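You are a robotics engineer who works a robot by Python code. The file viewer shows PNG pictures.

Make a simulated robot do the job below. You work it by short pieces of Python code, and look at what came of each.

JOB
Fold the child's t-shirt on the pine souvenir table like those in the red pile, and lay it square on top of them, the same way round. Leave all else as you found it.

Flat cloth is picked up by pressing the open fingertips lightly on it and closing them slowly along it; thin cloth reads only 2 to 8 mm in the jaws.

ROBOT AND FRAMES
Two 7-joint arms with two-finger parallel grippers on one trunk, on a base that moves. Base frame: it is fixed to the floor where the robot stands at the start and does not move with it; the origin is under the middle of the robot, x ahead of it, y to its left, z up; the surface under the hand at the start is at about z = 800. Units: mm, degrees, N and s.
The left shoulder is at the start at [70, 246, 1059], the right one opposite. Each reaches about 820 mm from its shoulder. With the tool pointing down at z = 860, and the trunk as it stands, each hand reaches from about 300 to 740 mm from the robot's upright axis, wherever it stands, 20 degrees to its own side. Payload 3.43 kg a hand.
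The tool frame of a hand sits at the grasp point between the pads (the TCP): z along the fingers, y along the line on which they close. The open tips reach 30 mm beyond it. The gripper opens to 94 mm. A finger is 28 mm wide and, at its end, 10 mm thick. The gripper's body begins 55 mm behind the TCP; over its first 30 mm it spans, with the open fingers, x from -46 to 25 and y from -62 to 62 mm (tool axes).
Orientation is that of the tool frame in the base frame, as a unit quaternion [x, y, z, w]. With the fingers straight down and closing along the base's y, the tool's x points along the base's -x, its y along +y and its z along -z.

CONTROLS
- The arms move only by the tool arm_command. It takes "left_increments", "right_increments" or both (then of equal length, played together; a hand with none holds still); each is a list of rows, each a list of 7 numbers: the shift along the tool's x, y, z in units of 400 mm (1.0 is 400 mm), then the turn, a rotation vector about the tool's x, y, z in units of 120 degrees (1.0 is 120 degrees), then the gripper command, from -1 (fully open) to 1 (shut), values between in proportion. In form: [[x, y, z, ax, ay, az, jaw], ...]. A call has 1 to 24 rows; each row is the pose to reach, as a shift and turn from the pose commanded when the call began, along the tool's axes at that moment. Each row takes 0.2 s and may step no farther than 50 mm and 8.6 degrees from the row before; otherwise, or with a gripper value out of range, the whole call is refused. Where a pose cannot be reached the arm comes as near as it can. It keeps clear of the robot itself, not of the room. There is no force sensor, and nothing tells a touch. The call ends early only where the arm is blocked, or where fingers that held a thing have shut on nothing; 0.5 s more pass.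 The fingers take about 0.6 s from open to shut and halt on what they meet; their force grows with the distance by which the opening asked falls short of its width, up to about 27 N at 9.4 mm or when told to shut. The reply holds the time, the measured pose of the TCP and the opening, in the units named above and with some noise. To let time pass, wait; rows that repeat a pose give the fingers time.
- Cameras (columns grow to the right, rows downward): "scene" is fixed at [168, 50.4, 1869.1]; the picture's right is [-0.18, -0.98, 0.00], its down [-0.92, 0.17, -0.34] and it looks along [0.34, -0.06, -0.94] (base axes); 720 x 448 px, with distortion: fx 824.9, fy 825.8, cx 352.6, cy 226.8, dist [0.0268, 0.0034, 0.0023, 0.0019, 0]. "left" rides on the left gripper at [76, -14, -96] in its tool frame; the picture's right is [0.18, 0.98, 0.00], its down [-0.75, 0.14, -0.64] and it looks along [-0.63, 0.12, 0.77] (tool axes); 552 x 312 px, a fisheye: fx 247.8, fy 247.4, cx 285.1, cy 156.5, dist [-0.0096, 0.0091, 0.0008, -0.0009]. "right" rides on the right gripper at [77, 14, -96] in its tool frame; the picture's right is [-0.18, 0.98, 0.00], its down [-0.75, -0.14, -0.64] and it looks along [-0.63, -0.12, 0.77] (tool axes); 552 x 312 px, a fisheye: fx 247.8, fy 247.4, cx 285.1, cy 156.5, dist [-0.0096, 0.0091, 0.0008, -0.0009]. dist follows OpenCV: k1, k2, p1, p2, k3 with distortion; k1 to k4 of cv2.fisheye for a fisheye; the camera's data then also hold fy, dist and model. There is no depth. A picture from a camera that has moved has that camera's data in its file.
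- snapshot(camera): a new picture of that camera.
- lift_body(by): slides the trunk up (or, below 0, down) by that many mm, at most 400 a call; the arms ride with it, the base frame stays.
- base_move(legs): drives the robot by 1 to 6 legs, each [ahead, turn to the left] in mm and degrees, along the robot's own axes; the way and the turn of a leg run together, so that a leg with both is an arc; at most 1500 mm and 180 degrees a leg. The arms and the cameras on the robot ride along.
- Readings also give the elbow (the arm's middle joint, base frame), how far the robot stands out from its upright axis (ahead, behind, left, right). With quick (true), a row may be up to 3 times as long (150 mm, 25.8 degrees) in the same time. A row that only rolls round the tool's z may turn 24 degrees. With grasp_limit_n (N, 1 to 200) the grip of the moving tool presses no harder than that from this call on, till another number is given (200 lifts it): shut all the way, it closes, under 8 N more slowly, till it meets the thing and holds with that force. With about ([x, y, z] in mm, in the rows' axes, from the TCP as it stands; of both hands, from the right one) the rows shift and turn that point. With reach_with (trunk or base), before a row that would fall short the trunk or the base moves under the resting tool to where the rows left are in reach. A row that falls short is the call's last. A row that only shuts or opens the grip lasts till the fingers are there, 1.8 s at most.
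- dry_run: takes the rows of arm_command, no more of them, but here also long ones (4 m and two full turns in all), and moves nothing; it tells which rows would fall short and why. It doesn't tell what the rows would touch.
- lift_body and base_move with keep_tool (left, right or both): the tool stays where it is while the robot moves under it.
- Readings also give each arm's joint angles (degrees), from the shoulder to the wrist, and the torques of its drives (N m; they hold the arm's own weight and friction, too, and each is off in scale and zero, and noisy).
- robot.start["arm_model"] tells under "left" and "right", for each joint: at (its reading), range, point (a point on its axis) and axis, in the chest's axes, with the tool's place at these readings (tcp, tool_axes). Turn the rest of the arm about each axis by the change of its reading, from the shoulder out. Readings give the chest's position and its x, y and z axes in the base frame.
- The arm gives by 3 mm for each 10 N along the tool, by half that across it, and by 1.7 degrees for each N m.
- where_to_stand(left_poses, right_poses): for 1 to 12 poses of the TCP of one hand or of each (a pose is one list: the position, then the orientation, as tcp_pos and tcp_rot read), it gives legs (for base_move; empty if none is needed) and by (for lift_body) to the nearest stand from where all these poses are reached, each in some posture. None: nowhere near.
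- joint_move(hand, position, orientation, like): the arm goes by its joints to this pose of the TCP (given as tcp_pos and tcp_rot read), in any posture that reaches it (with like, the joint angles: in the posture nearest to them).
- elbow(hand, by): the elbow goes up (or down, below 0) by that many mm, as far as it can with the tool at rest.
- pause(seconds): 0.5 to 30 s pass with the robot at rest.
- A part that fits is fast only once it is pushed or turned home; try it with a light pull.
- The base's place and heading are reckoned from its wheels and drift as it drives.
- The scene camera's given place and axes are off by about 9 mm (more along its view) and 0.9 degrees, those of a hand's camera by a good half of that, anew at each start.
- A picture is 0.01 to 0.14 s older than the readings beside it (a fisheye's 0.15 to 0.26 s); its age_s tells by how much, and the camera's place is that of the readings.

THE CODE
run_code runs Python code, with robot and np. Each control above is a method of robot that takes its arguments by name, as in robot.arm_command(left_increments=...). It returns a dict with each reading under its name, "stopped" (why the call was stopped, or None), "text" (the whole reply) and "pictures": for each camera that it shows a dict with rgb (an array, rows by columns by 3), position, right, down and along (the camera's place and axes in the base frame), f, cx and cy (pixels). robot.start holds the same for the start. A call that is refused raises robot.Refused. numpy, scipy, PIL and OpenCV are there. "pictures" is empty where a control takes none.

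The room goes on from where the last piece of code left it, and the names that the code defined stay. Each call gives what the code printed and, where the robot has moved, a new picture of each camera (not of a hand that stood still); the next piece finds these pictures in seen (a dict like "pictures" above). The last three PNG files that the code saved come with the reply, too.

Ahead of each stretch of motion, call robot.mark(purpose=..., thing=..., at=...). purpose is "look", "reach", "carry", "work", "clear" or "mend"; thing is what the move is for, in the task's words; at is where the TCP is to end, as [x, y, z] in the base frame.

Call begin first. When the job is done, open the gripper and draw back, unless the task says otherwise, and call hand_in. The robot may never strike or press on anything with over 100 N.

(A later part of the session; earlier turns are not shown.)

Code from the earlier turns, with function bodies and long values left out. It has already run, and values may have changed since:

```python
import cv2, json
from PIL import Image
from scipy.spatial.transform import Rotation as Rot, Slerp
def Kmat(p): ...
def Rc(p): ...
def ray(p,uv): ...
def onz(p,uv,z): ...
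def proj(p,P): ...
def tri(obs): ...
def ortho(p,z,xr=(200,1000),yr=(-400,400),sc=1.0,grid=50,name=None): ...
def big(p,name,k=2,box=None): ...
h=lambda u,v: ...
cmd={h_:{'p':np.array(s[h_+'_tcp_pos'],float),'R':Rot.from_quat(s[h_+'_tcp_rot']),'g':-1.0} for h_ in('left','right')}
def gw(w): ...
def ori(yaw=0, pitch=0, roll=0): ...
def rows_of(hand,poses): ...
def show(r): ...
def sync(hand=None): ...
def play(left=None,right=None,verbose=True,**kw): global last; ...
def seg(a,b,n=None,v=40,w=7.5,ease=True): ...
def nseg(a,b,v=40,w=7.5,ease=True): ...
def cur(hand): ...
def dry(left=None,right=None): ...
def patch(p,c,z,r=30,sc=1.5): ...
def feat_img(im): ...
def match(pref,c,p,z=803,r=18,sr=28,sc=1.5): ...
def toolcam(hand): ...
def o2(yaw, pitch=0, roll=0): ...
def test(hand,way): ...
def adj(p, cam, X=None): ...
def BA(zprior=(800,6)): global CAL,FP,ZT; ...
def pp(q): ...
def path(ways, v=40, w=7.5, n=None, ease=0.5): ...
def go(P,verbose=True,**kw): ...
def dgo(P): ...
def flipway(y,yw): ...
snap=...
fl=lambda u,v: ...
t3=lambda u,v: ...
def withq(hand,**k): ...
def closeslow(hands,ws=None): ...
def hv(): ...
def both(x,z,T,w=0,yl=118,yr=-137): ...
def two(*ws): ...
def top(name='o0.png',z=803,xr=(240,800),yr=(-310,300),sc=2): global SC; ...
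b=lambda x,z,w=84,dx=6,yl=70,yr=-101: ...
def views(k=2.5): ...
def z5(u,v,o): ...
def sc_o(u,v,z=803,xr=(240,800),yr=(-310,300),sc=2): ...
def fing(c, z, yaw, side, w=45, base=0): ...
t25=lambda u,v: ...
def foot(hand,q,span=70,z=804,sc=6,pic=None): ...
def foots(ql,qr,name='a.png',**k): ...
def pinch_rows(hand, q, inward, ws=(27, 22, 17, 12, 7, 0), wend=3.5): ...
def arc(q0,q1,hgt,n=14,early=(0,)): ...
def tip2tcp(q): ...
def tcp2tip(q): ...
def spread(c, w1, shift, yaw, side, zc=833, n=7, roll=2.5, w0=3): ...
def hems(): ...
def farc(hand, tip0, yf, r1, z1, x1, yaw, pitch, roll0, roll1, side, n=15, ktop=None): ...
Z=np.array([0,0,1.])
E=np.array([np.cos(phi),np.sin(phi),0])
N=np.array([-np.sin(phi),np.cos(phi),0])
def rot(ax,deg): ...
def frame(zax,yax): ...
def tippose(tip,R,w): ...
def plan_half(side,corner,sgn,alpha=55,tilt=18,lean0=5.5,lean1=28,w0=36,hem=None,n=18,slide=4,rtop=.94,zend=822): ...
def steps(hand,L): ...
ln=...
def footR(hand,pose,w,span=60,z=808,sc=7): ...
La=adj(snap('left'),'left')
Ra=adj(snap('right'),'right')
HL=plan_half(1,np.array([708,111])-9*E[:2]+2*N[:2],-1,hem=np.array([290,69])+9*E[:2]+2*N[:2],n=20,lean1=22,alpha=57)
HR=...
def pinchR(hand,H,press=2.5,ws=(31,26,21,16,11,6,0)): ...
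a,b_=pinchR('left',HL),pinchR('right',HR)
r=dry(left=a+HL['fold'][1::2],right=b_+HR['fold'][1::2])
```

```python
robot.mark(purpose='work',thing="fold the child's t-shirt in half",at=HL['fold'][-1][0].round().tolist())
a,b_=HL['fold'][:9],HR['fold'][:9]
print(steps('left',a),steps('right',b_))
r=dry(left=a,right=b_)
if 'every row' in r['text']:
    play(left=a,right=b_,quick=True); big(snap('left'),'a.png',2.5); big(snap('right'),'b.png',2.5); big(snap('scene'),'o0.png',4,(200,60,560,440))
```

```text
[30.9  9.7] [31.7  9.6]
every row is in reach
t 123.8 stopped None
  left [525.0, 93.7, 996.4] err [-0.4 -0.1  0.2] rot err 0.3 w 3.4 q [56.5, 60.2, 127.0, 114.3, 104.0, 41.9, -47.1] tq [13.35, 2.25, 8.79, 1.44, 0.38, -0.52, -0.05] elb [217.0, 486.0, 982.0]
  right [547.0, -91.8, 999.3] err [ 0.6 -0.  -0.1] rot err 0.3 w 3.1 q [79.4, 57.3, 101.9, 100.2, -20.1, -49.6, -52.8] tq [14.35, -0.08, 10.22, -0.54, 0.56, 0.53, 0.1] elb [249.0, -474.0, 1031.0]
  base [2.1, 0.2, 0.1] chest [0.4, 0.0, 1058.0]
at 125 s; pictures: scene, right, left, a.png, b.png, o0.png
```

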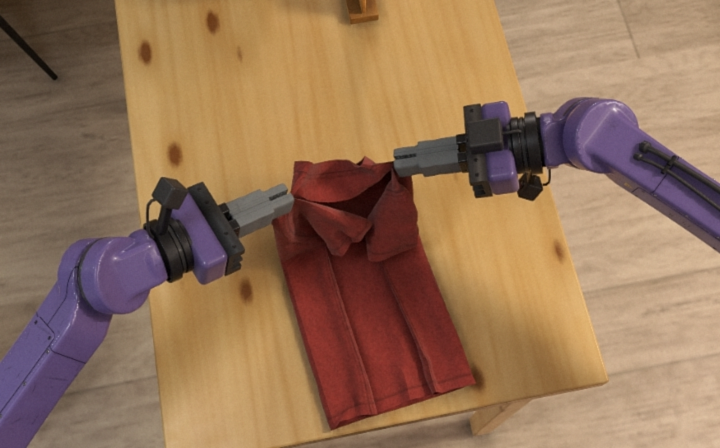

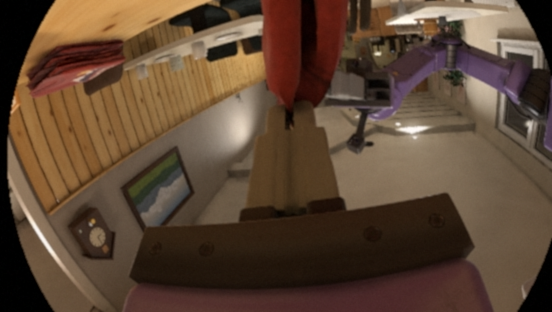

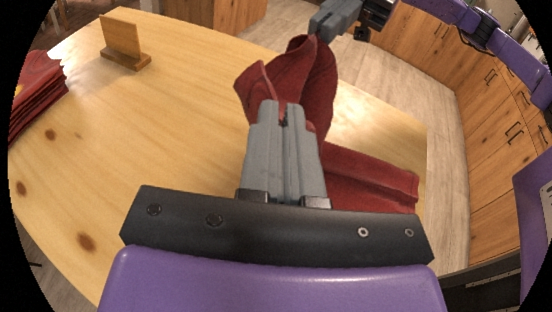

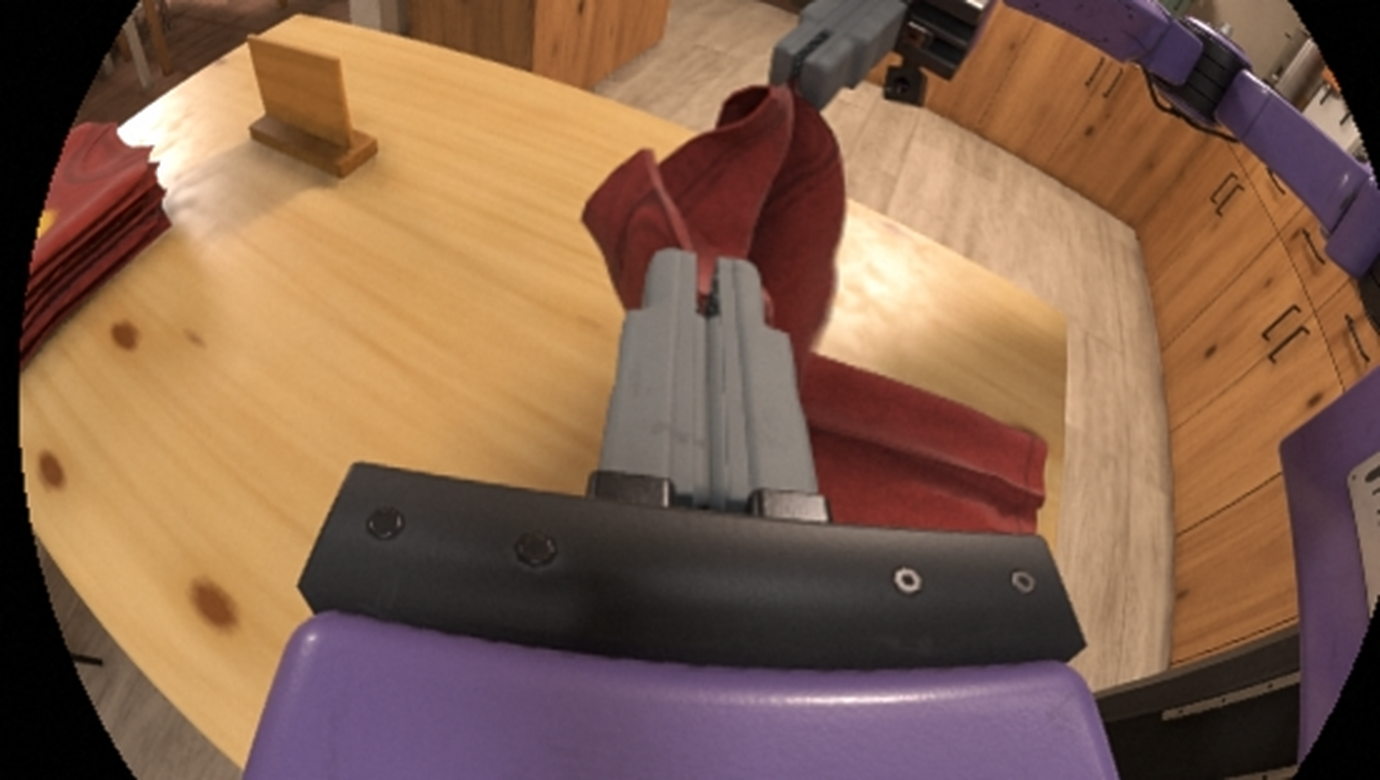

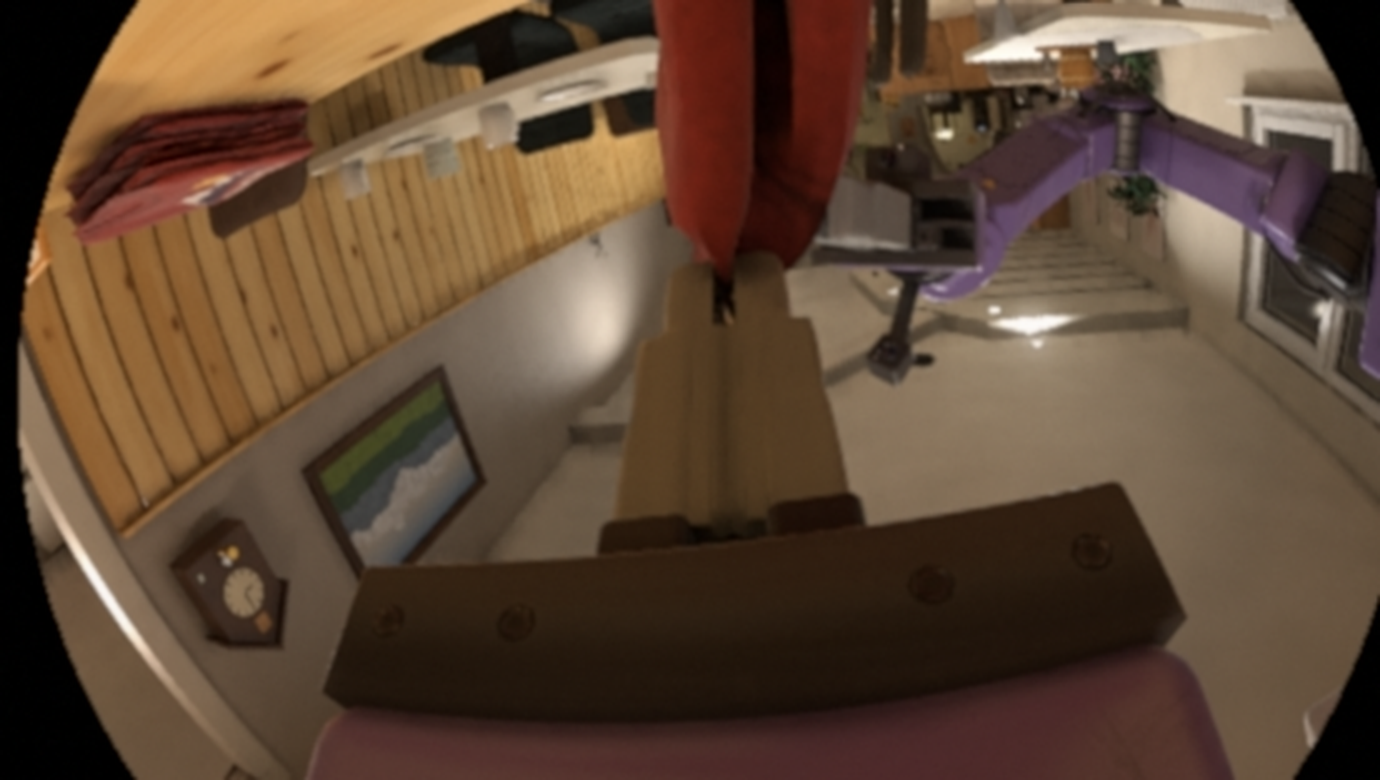

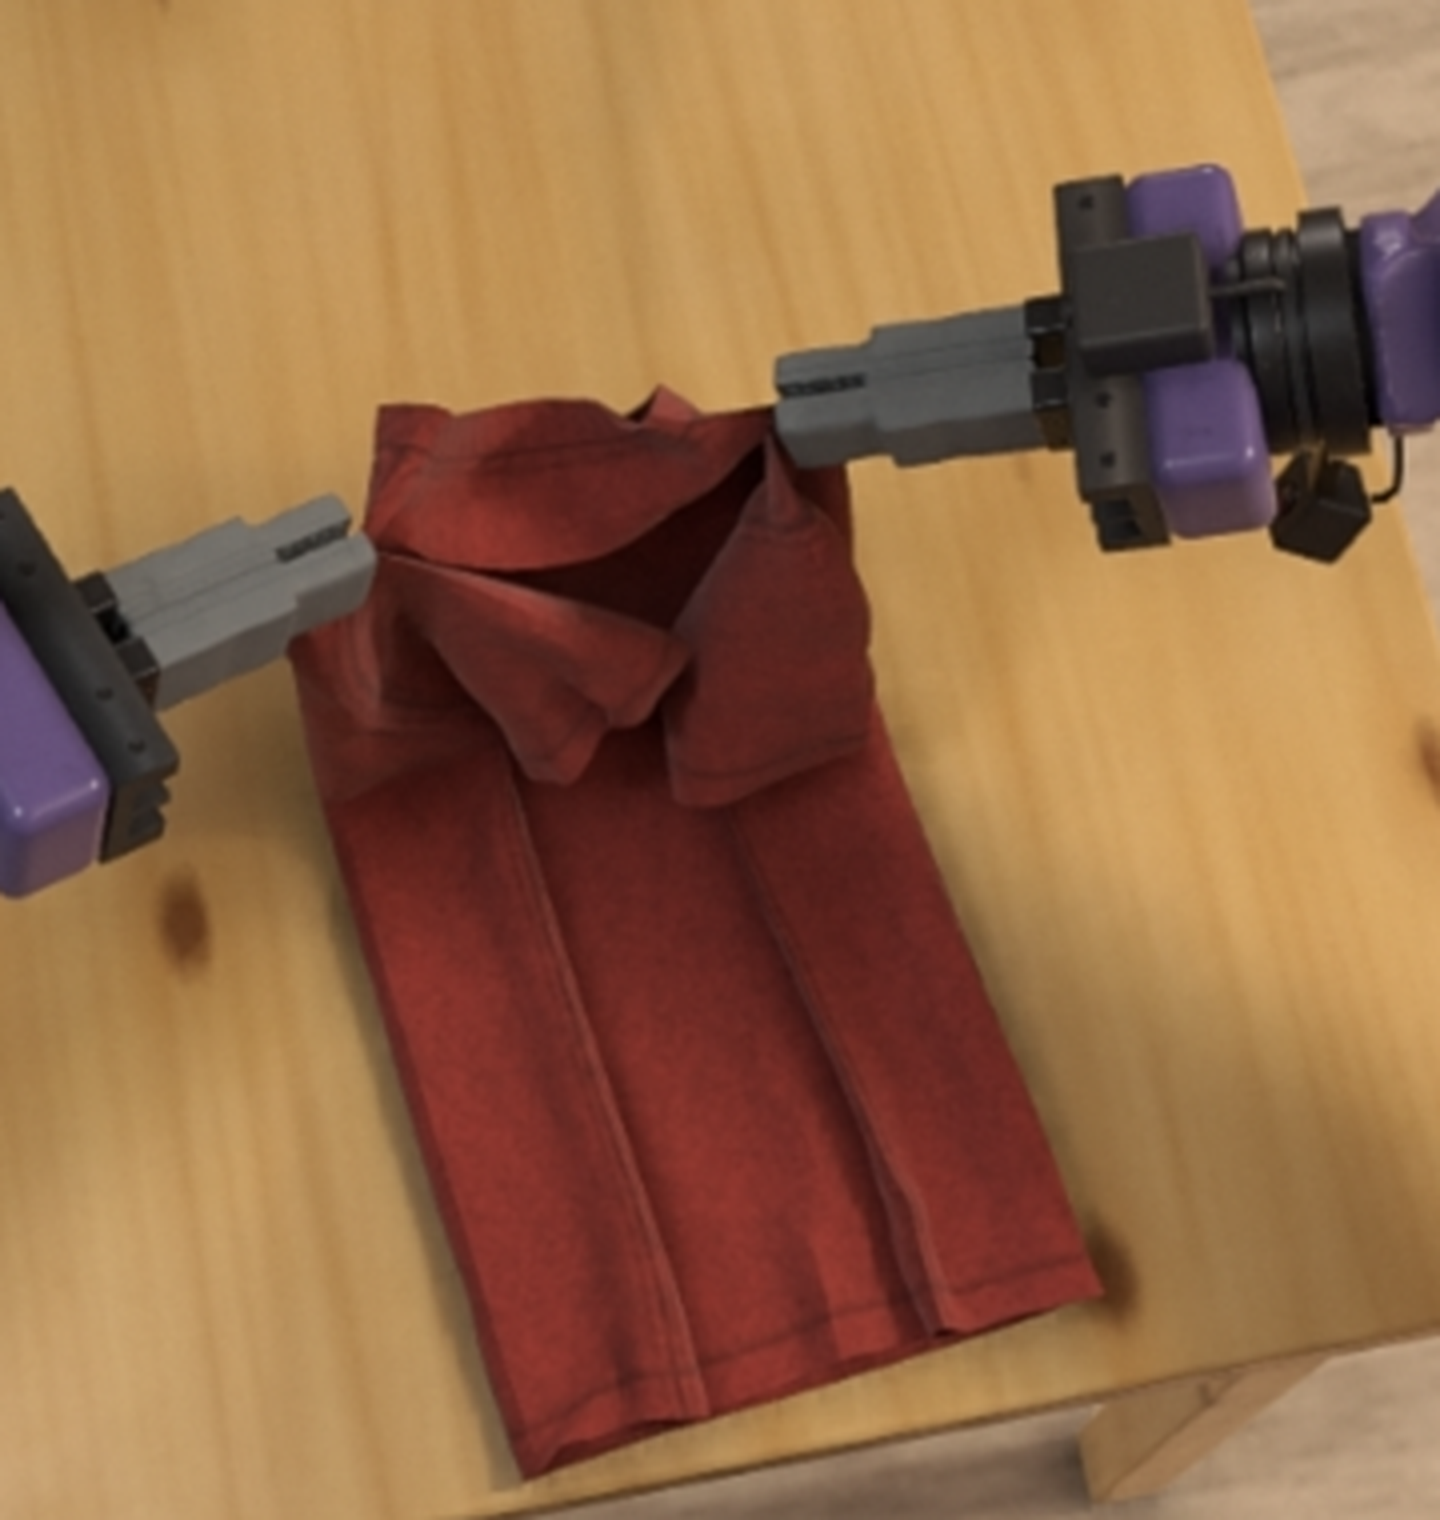

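```python
def shifted(pose,d): return (pose[0]+np.array(d),pose[1],pose[2])
SP=19
a=[shifted(cur('left'),N*SP*t+[0,0,4*t]) for t in(.25,.6,.88,1)]; b_=[shifted(cur('right'),-N*SP*t+[0,0,4*t]) for t in(.25,.6,.88,1)]
play(left=a,right=b_); big(snap('left'),'a.png',2.5); big(snap('right'),'b.png',2.5); big(snap('scene'),'o0.png',5,(240,120,480,330))
```

```text
t 128.4 stopped None
  left [522.7, 111.7, 1000.0] err [-0.6 -0.9 -0.2] rot err 0.3 w 3.4 q [57.6, 63.8, 126.0, 114.5, 109.8, 42.2, -51.5] tq [12.33, 3.47, 9.01, 0.96, 0.39, -0.51, -0.07] elb [205.0, 496.0, 993.0]
  right [548.9, -110.6, 1003.0] err [ 0.4  0.1 -0.4] rot err 0.2 w 3.1 q [79.3, 59.1, 102.5, 99.2, -17.6, -52.8, -53.3] tq [13.66, 1.41, 10.3, -0.87, 0.54, 0.52, 0.03] elb [242.0, -480.0, 1032.0]
  base [2.1, 0.2, 0.1] chest [0.1, 0.0, 1058.3]
at 129 s; pictures: scene, right, left, a.png, b.png, o0.png
```

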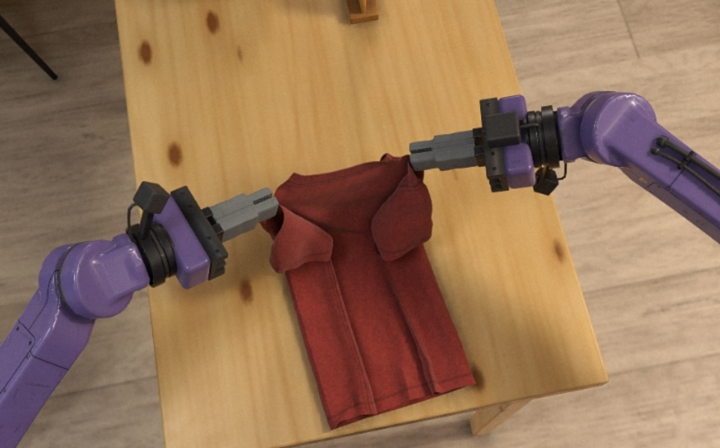

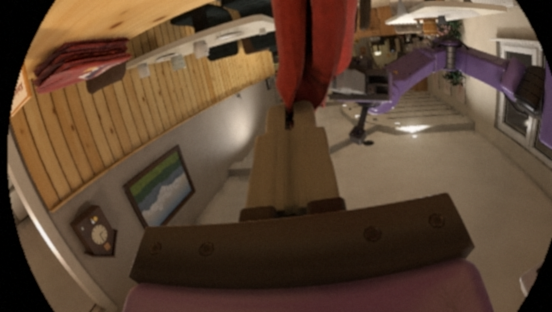

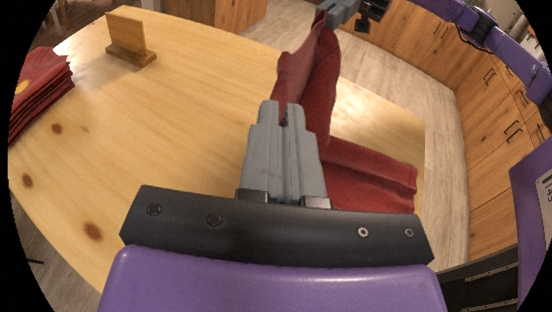

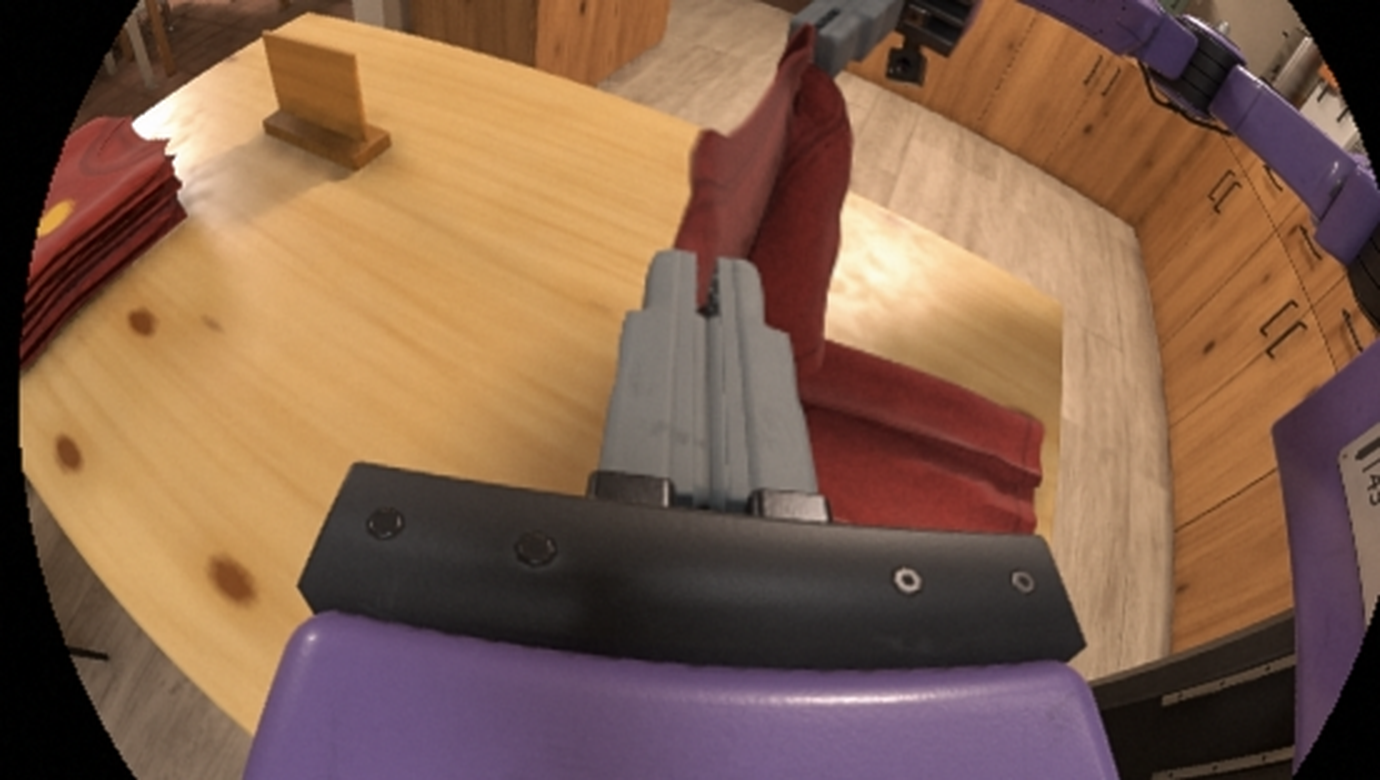

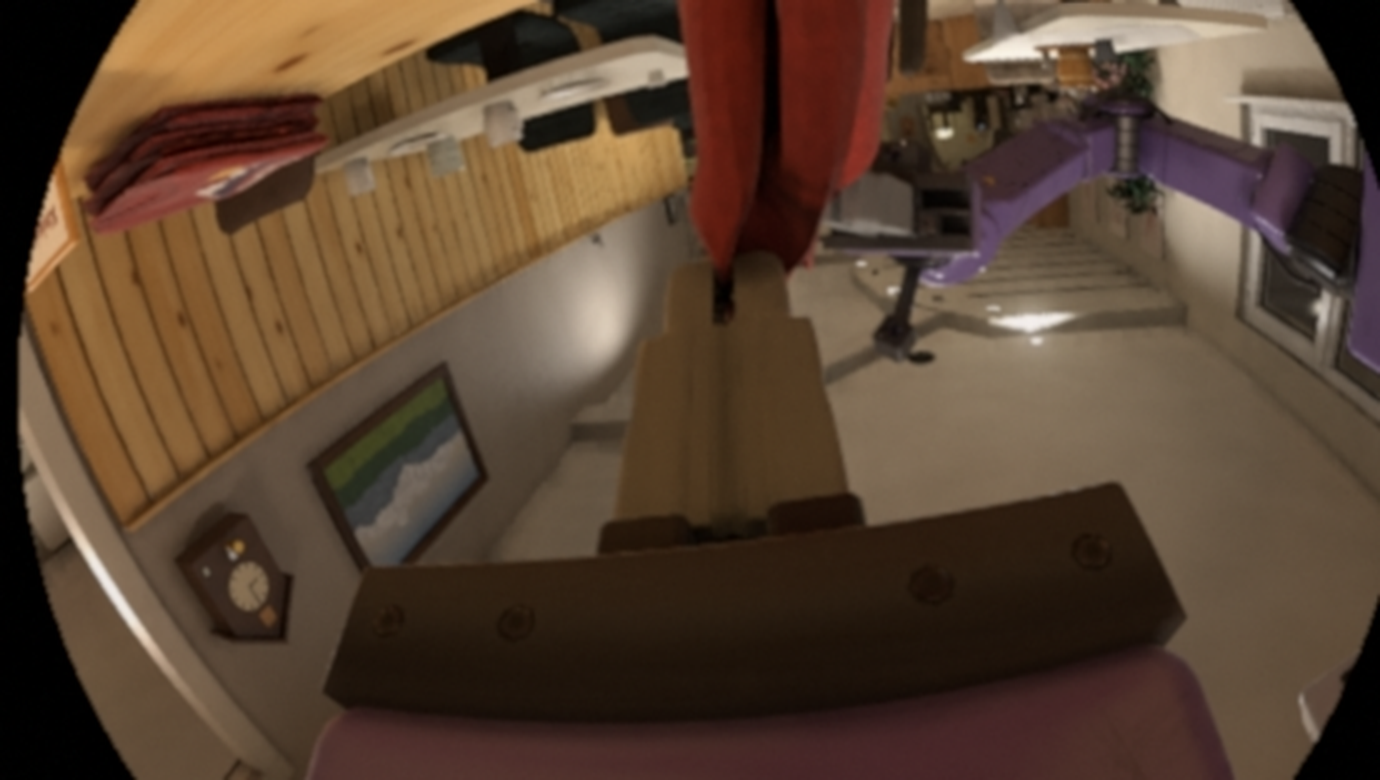

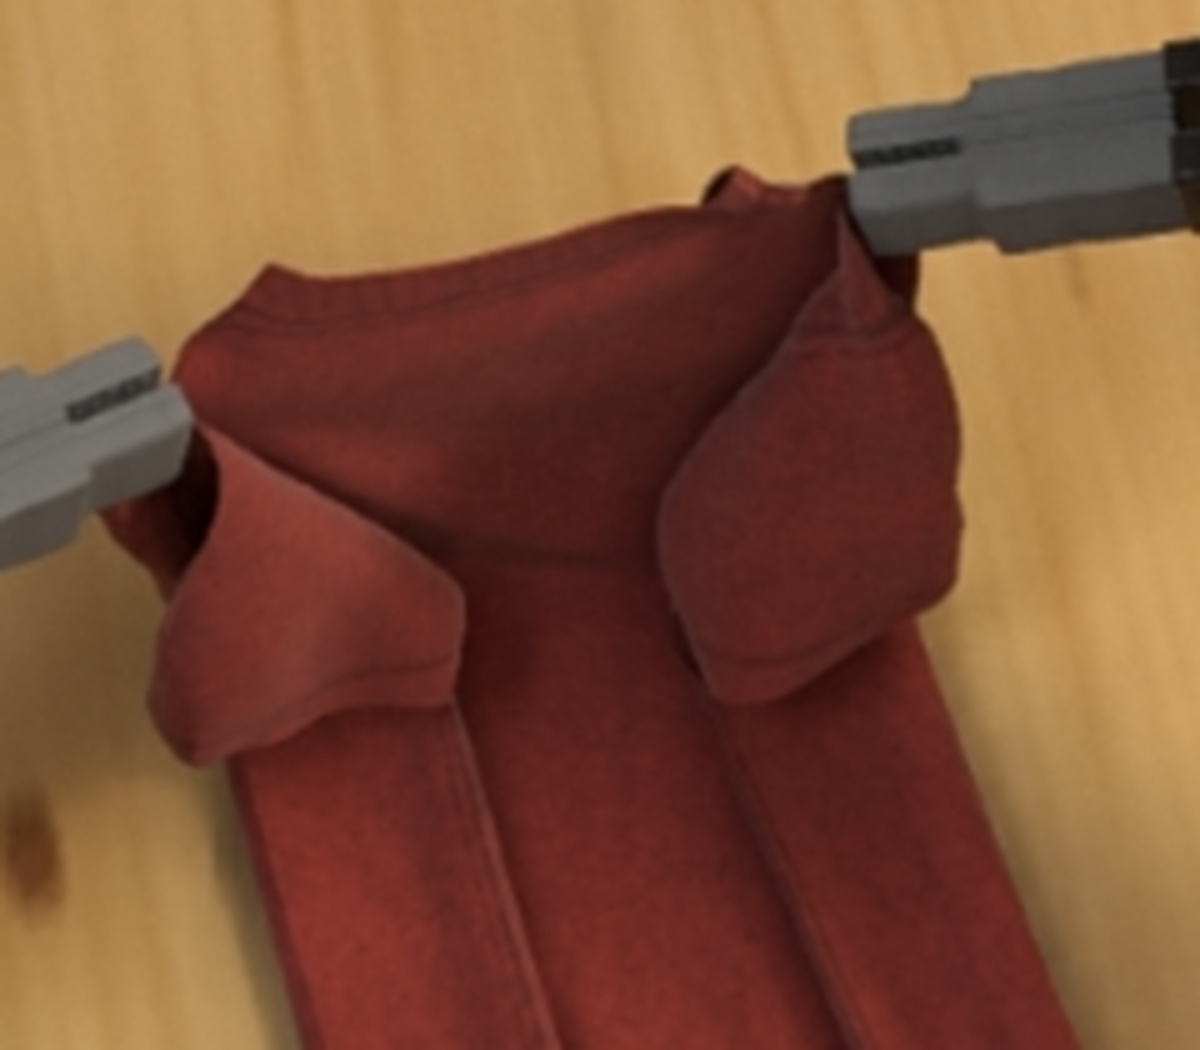

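```python
SC=adj(snap('scene',6),'scene');La=adj(snap('left',6),'left');Ra=adj(snap('right',6),'right')
sp=lambda u,v:(240+(u+.5)/5-.5,120+(v+.5)/5-.5)
O=np.array([301,-27.5,0])
loc=lambda P:np.round([(P-O)@E,(P-O)@N,P[2]])
for n,uv in dict(Lbulge=(148,700),Lcorner=(200,765),Ltip=(452,700),Rbulge=(960,450),Rcorner=(950,590),Rtip=(735,703),Rin=(658,520),Lin=(465,600)).items():
    print(n,[loc(onz(SC,sp(*uv),z)[0]).tolist() for z in(830,870,910)])
im=La['rgb'].copy(); im=cv2.resize(im,None,fx=4,fy=4,interpolation=cv2.INTER_CUBIC)
for uv,col in(((735,703),(0,255,0)),((950,590),(0,255,255)),((960,450),(255,255,0)),((452,700),(255,0,255))):
    for z in range(810,960,20):
        q=(proj(La,onz(SC,sp(*uv),z)[0])[0]+.5)*4; cv2.circle(im,(int(q[0]),int(q[1])),3,col,-1); cv2.putText(im,str(z),(int(q[0])+4,int(q[1])),0,.4,col,1)
Image.fromarray(im[:900,900:1800]).save('a.png')
print(loc(cmd['left']['p']+30*cmd['left']['R'].apply(Z)),loc(cmd['right']['p']+30*cmd['right']['R'].apply(Z)))
big(SC,'b.png',6,(250,130,460,300))
```

```text
Lbulge [[231.0, 110.0, 830.0], [217.0, 110.0, 870.0], [204.0, 109.0, 910.0]]
Lcorner [[210.0, 102.0, 830.0], [197.0, 102.0, 870.0], [184.0, 101.0, 910.0]]
Ltip [[206.0, 33.0, 830.0], [194.0, 36.0, 870.0], [181.0, 38.0, 910.0]]
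Rbulge [[232.0, -118.0, 830.0], [218.0, -110.0, 870.0], [205.0, -102.0, 910.0]]
Rcorner [[195.0, -102.0, 830.0], [183.0, -95.0, 870.0], [170.0, -87.0, 910.0]]
Rtip [[183.0, -38.0, 830.0], [171.0, -33.0, 870.0], [159.0, -27.0, 910.0]]
Rin [[238.0, -34.0, 830.0], [224.0, -29.0, 870.0], [210.0, -24.0, 910.0]]
Lin [[232.0, 22.0, 830.0], [218.0, 25.0, 870.0], [205.0, 27.0, 910.0]]
[244.  87. 992.] [245. -82. 995.]
at 129 s; pictures: a.png, b.png
```

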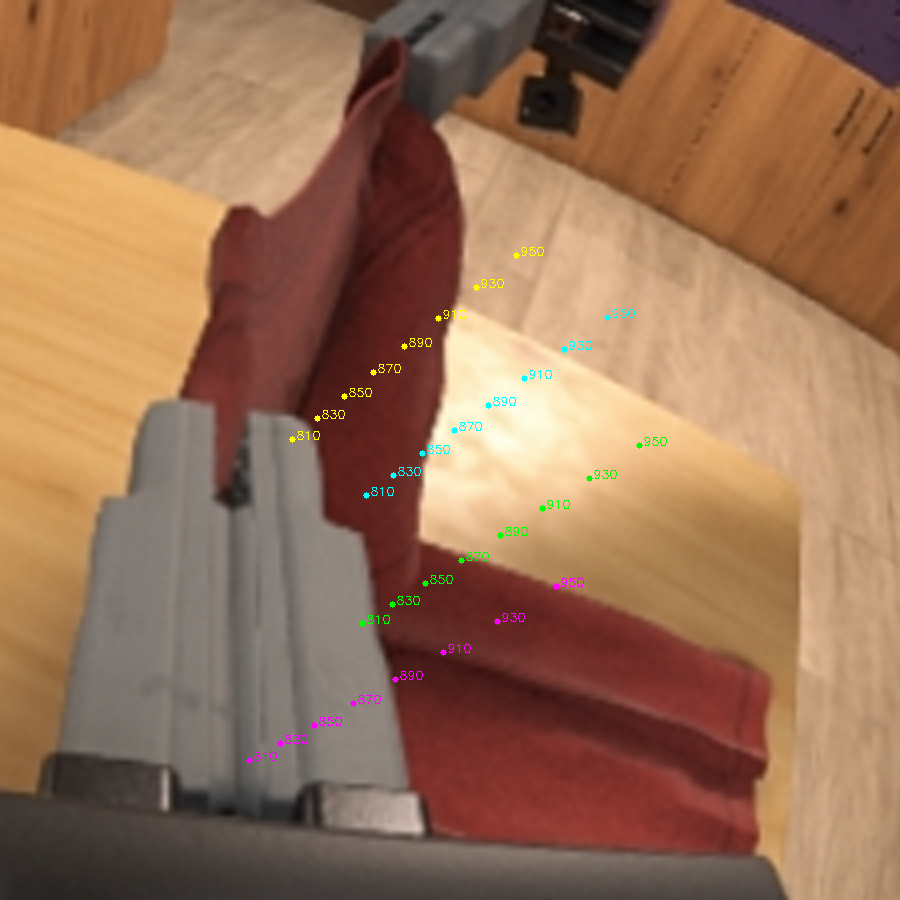

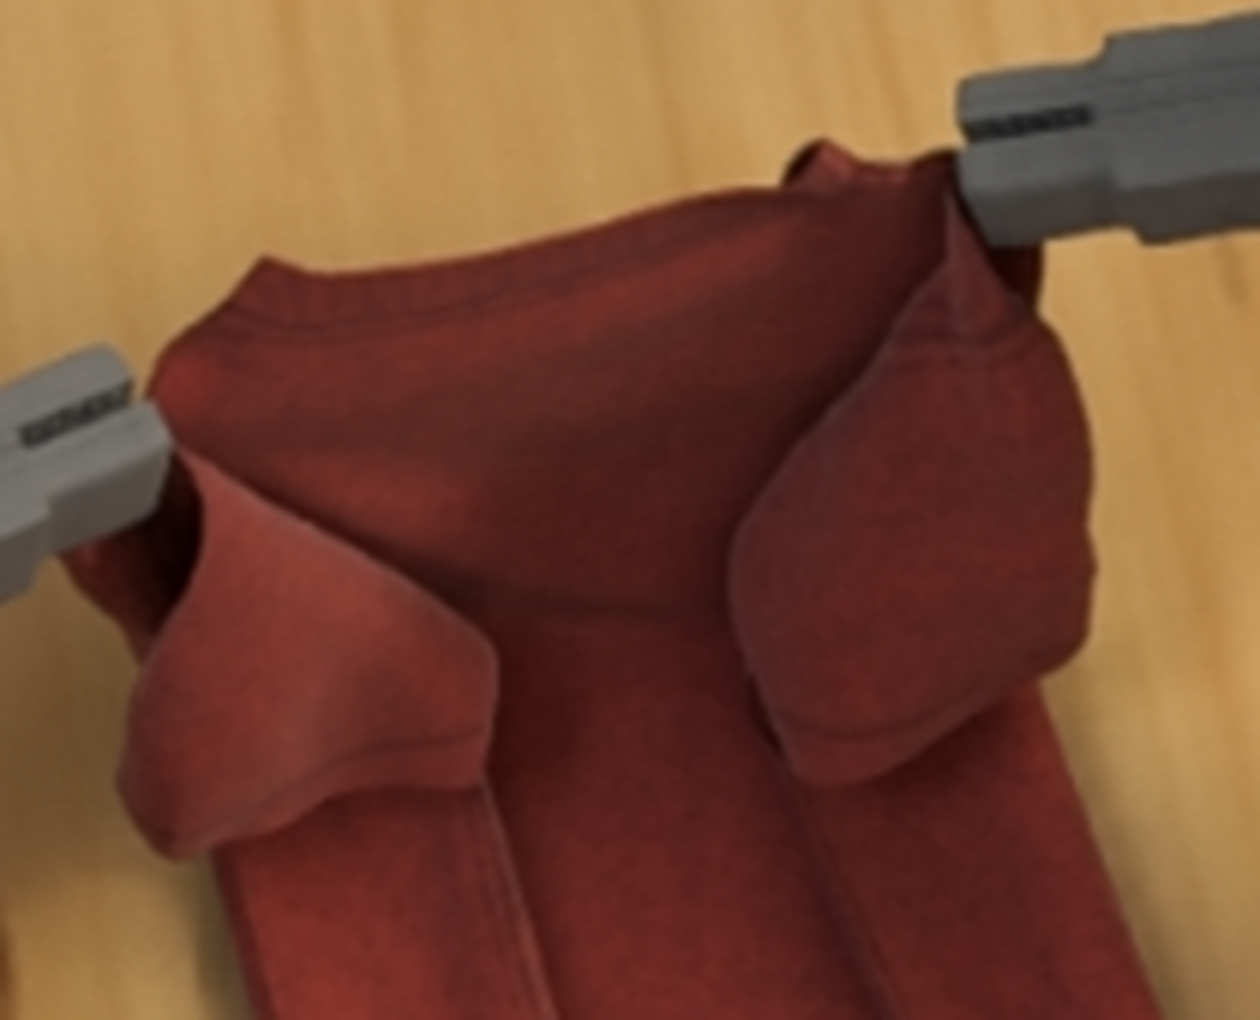

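```python
SC=adj(snap('scene'),'scene'); big(SC,'s.png',2)
big(snap('left'),'a.png',2.2); big(snap('right'),'b.png',2.2)
for k in range(9,20):
    a=HL['fold'][k]; b=HR['fold'][k]
    ta=a[0]+30*a[1].apply(Z); tb=b[0]+30*b[1].apply(Z)
    o=np.array([*O[:2],0])
    print(k,np.round([(ta-o)@E,(ta-o)@N,ta[2]]),np.round([(tb-o)@E,(tb-o)@N,tb[2]]), np.round(a[1].apply(Z),2), np.round(b[1].apply(Z),2))
```

```text
9 [210.  68. 991.] [210. -64. 995.] [ 0.24 -0.94 -0.25] [ 0.05  0.97 -0.23]
10 [176.  69. 989.] [176. -65. 993.] [ 0.14 -0.96 -0.26] [-0.05  0.97 -0.24]
11 [144.  69. 982.] [142. -66. 985.] [ 0.04 -0.95 -0.3 ] [-0.15  0.95 -0.27]
12 [113.  69. 969.] [112. -67. 972.] [-0.04 -0.93 -0.36] [-0.22  0.92 -0.34]
13 [ 87.  70. 952.] [ 85. -68. 954.] [-0.09 -0.89 -0.45] [-0.27  0.87 -0.42]
14 [ 65.  70. 931.] [ 62. -68. 933.] [-0.12 -0.83 -0.54] [-0.29  0.81 -0.51]
15 [ 48.  70. 908.] [ 44. -69. 910.] [-0.13 -0.76 -0.63] [-0.28  0.75 -0.6 ]
16 [ 35.  70. 884.] [ 32. -69. 886.] [-0.12 -0.69 -0.72] [-0.25  0.68 -0.69]
17 [ 28.  70. 862.] [ 24. -69. 863.] [-0.09 -0.61 -0.79] [-0.21  0.62 -0.76]
18 [ 24.  71. 841.] [ 20. -70. 841.] [-0.05 -0.54 -0.84] [-0.16  0.56 -0.81]
19 [ 23.  71. 822.] [ 19. -70. 822.] [-0.01 -0.47 -0.88] [-0.11  0.5  -0.86]
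at 129 s; pictures: s.png, a.png, b.png
```

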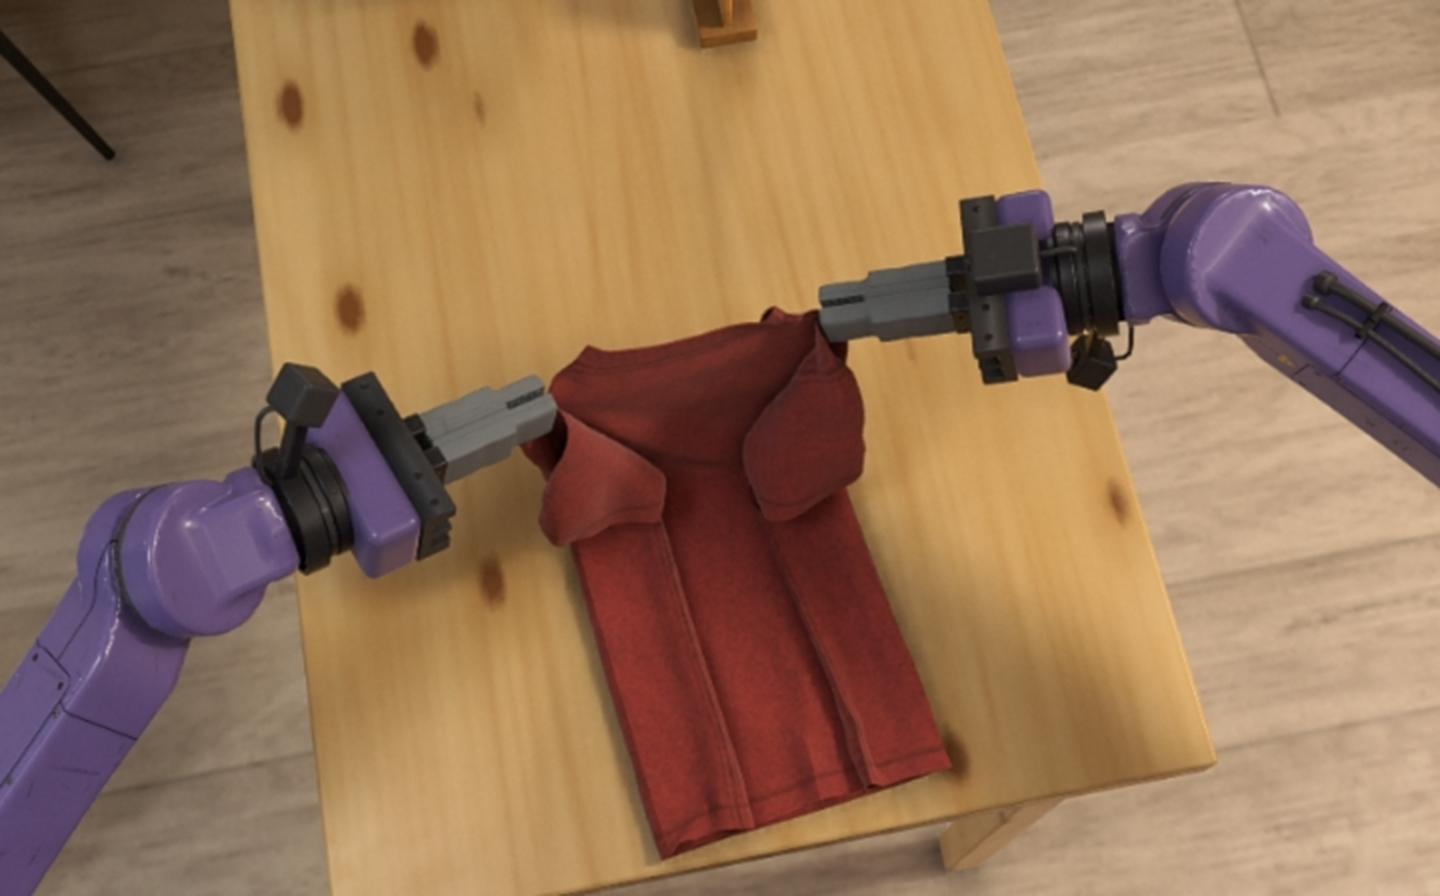

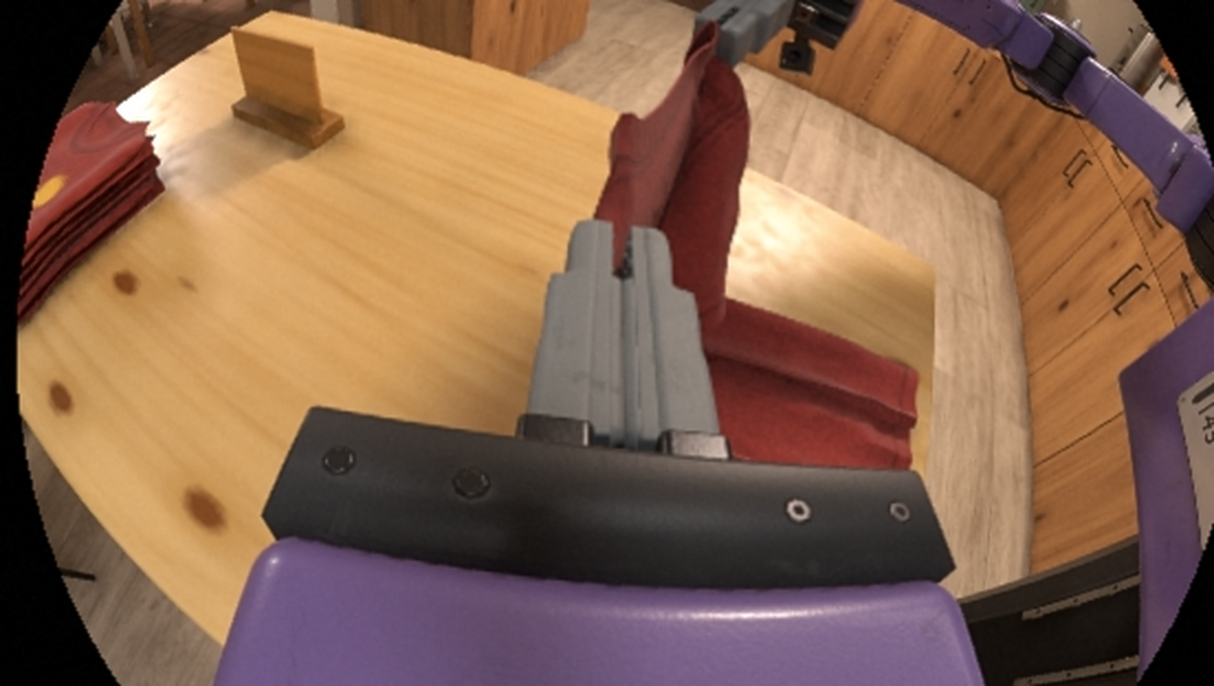

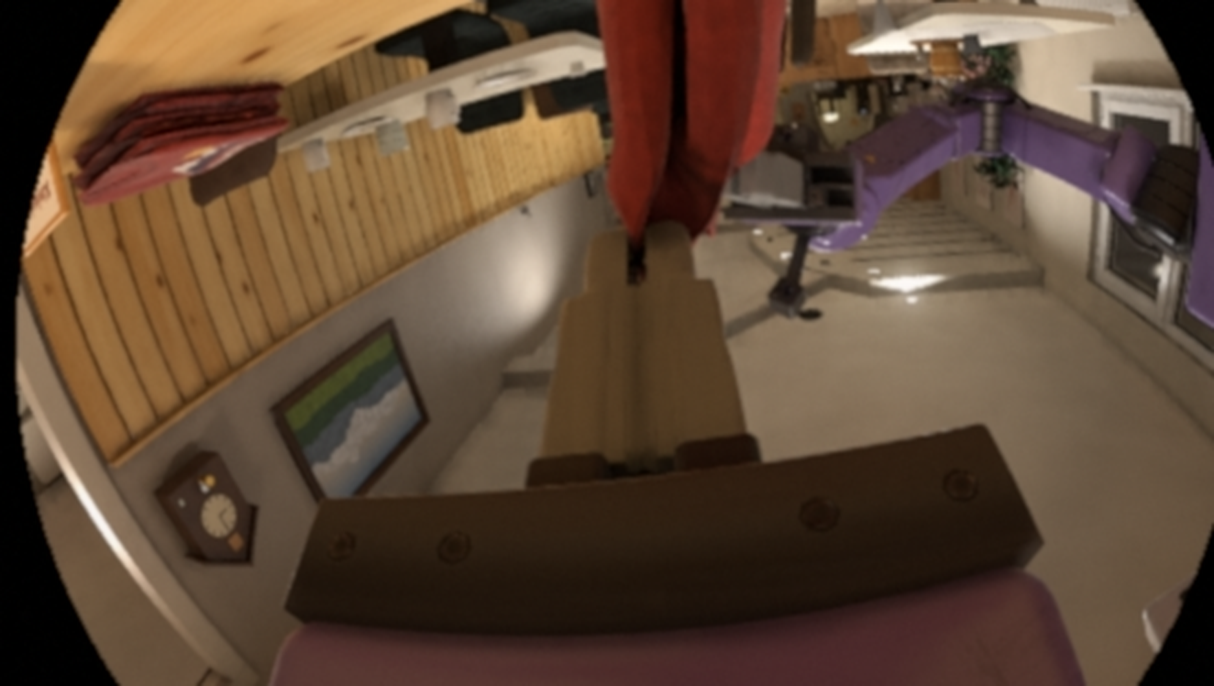

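```python
from scipy.spatial.transform import Slerp
O3=np.array([*O[:2],0.])
def S(al,n,z): return O3+E*al+N*n+Z*z
def toS(p): p=np.array(p); return np.round([(p-O3)@E,(p-O3)@N,p[2]],1)
ks=np.arange(8,20)
al=[244,212,180,150,120,93,69,49,33,22,16,14]
zz=[992,978,961,944,928,911,893,875,858,844,832,822]
nl=[87,82,76,74,75,79,83,86,87,88,88,88]
nr=[-82,-79,-75,-73,-75,-78,-81,-84,-85,-86,-86,-86]
def mk(H,nn,dz,dal,kk):
    sl=Slerp(ks,Rot.concatenate([H['fold'][k][1] for k in ks]))
    out=[]
    for k in kk:
        tip=S(np.interp(k,ks,al)+dal*(k-8)/11,np.interp(k,ks,nn),np.interp(k,ks,zz)+dz*(19-k)/11)
        out.append(tippose(tip,sl(k),0))
    return out
kk=np.array([8.45,9.2,10,10.8,11.6,12.4,13.2,14,14.9,15.8,16.8,17.8,19])
FL=mk(HL,nl,0,0,kk); FR=mk(HR,nr,3,-2,kk)
print(steps('left',FL),steps('right',FR))
def low(pose,hand):
    p,R,g=pose; cy=-14 if hand=='left' else 14
    pts=[[x,y,z] for x in(-46,25) for y in(-62,62) for z in(-55,-130)]+[[77+a,cy+b,-96+c] for a in(-20,20) for b in(-20,20) for c in(-25,10)]
    P=p+R.apply(pts); return round(P[:,2].min())
print([low(p,'left') for p in FL],[low(p,'right') for p in FR])
dry(left=FL,right=FR)
```

```text
[27.1  7.9] [27.2  7.8]
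[963, 946, 928, 913, 902, 893, 885, 879, 873, 868, 864, 862, 861] [923, 907, 892, 881, 875, 871, 869, 868, 868, 869, 870, 865, 861]
every row is in reach
at 129 s; pictures: scene
```

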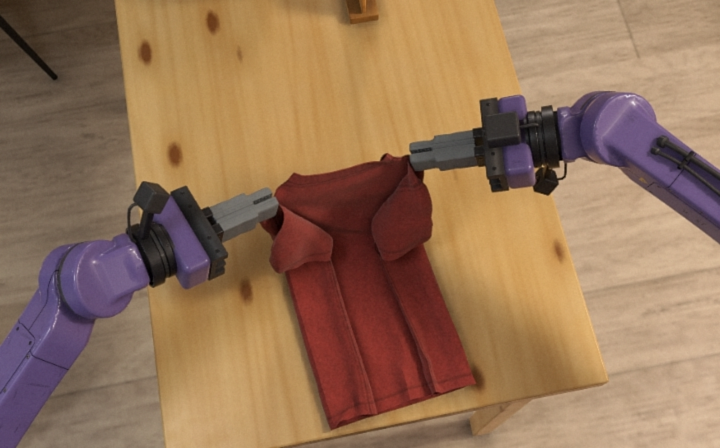

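```python
robot.mark(purpose='work',thing="child's t-shirt: fold in half, collar to hem",at=[float(v) for v in FL[-1][0]])
r=play(left=FL[:9],right=FR[:9])
SC=adj(snap('scene'),'scene'); big(SC,'s.png',3,(160,130,560,448))
big(snap('left'),'a.png',2.2); big(snap('right'),'b.png',2.2)
```

```text
t 131.6 stopped None
  left [346.3, 86.8, 895.8] err [0.3 0.4 0.2] rot err 0.2 w 3.4 q [55.7, 70.1, 116.9, 133.5, 97.1, 64.9, -102.9] tq [9.78, 2.58, 6.79, 1.0, 0.37, -0.18, 0.06] elb [180.0, 509.0, 1001.0]
  right [369.2, -127.4, 895.8] err [0.9 0.3 0.1] rot err 0.2 w 3.1 q [69.0, 70.7, 104.0, 122.0, -27.2, -77.1, -88.0] tq [10.65, 1.56, 8.14, -0.14, 0.39, 0.35, 0.09] elb [187.0, -510.0, 1022.0]
  base [2.1, 0.2, 0.1] chest [0.4, 0.1, 1059.1]
at 132 s; pictures: scene, right, left, s.png, a.png, b.png
```

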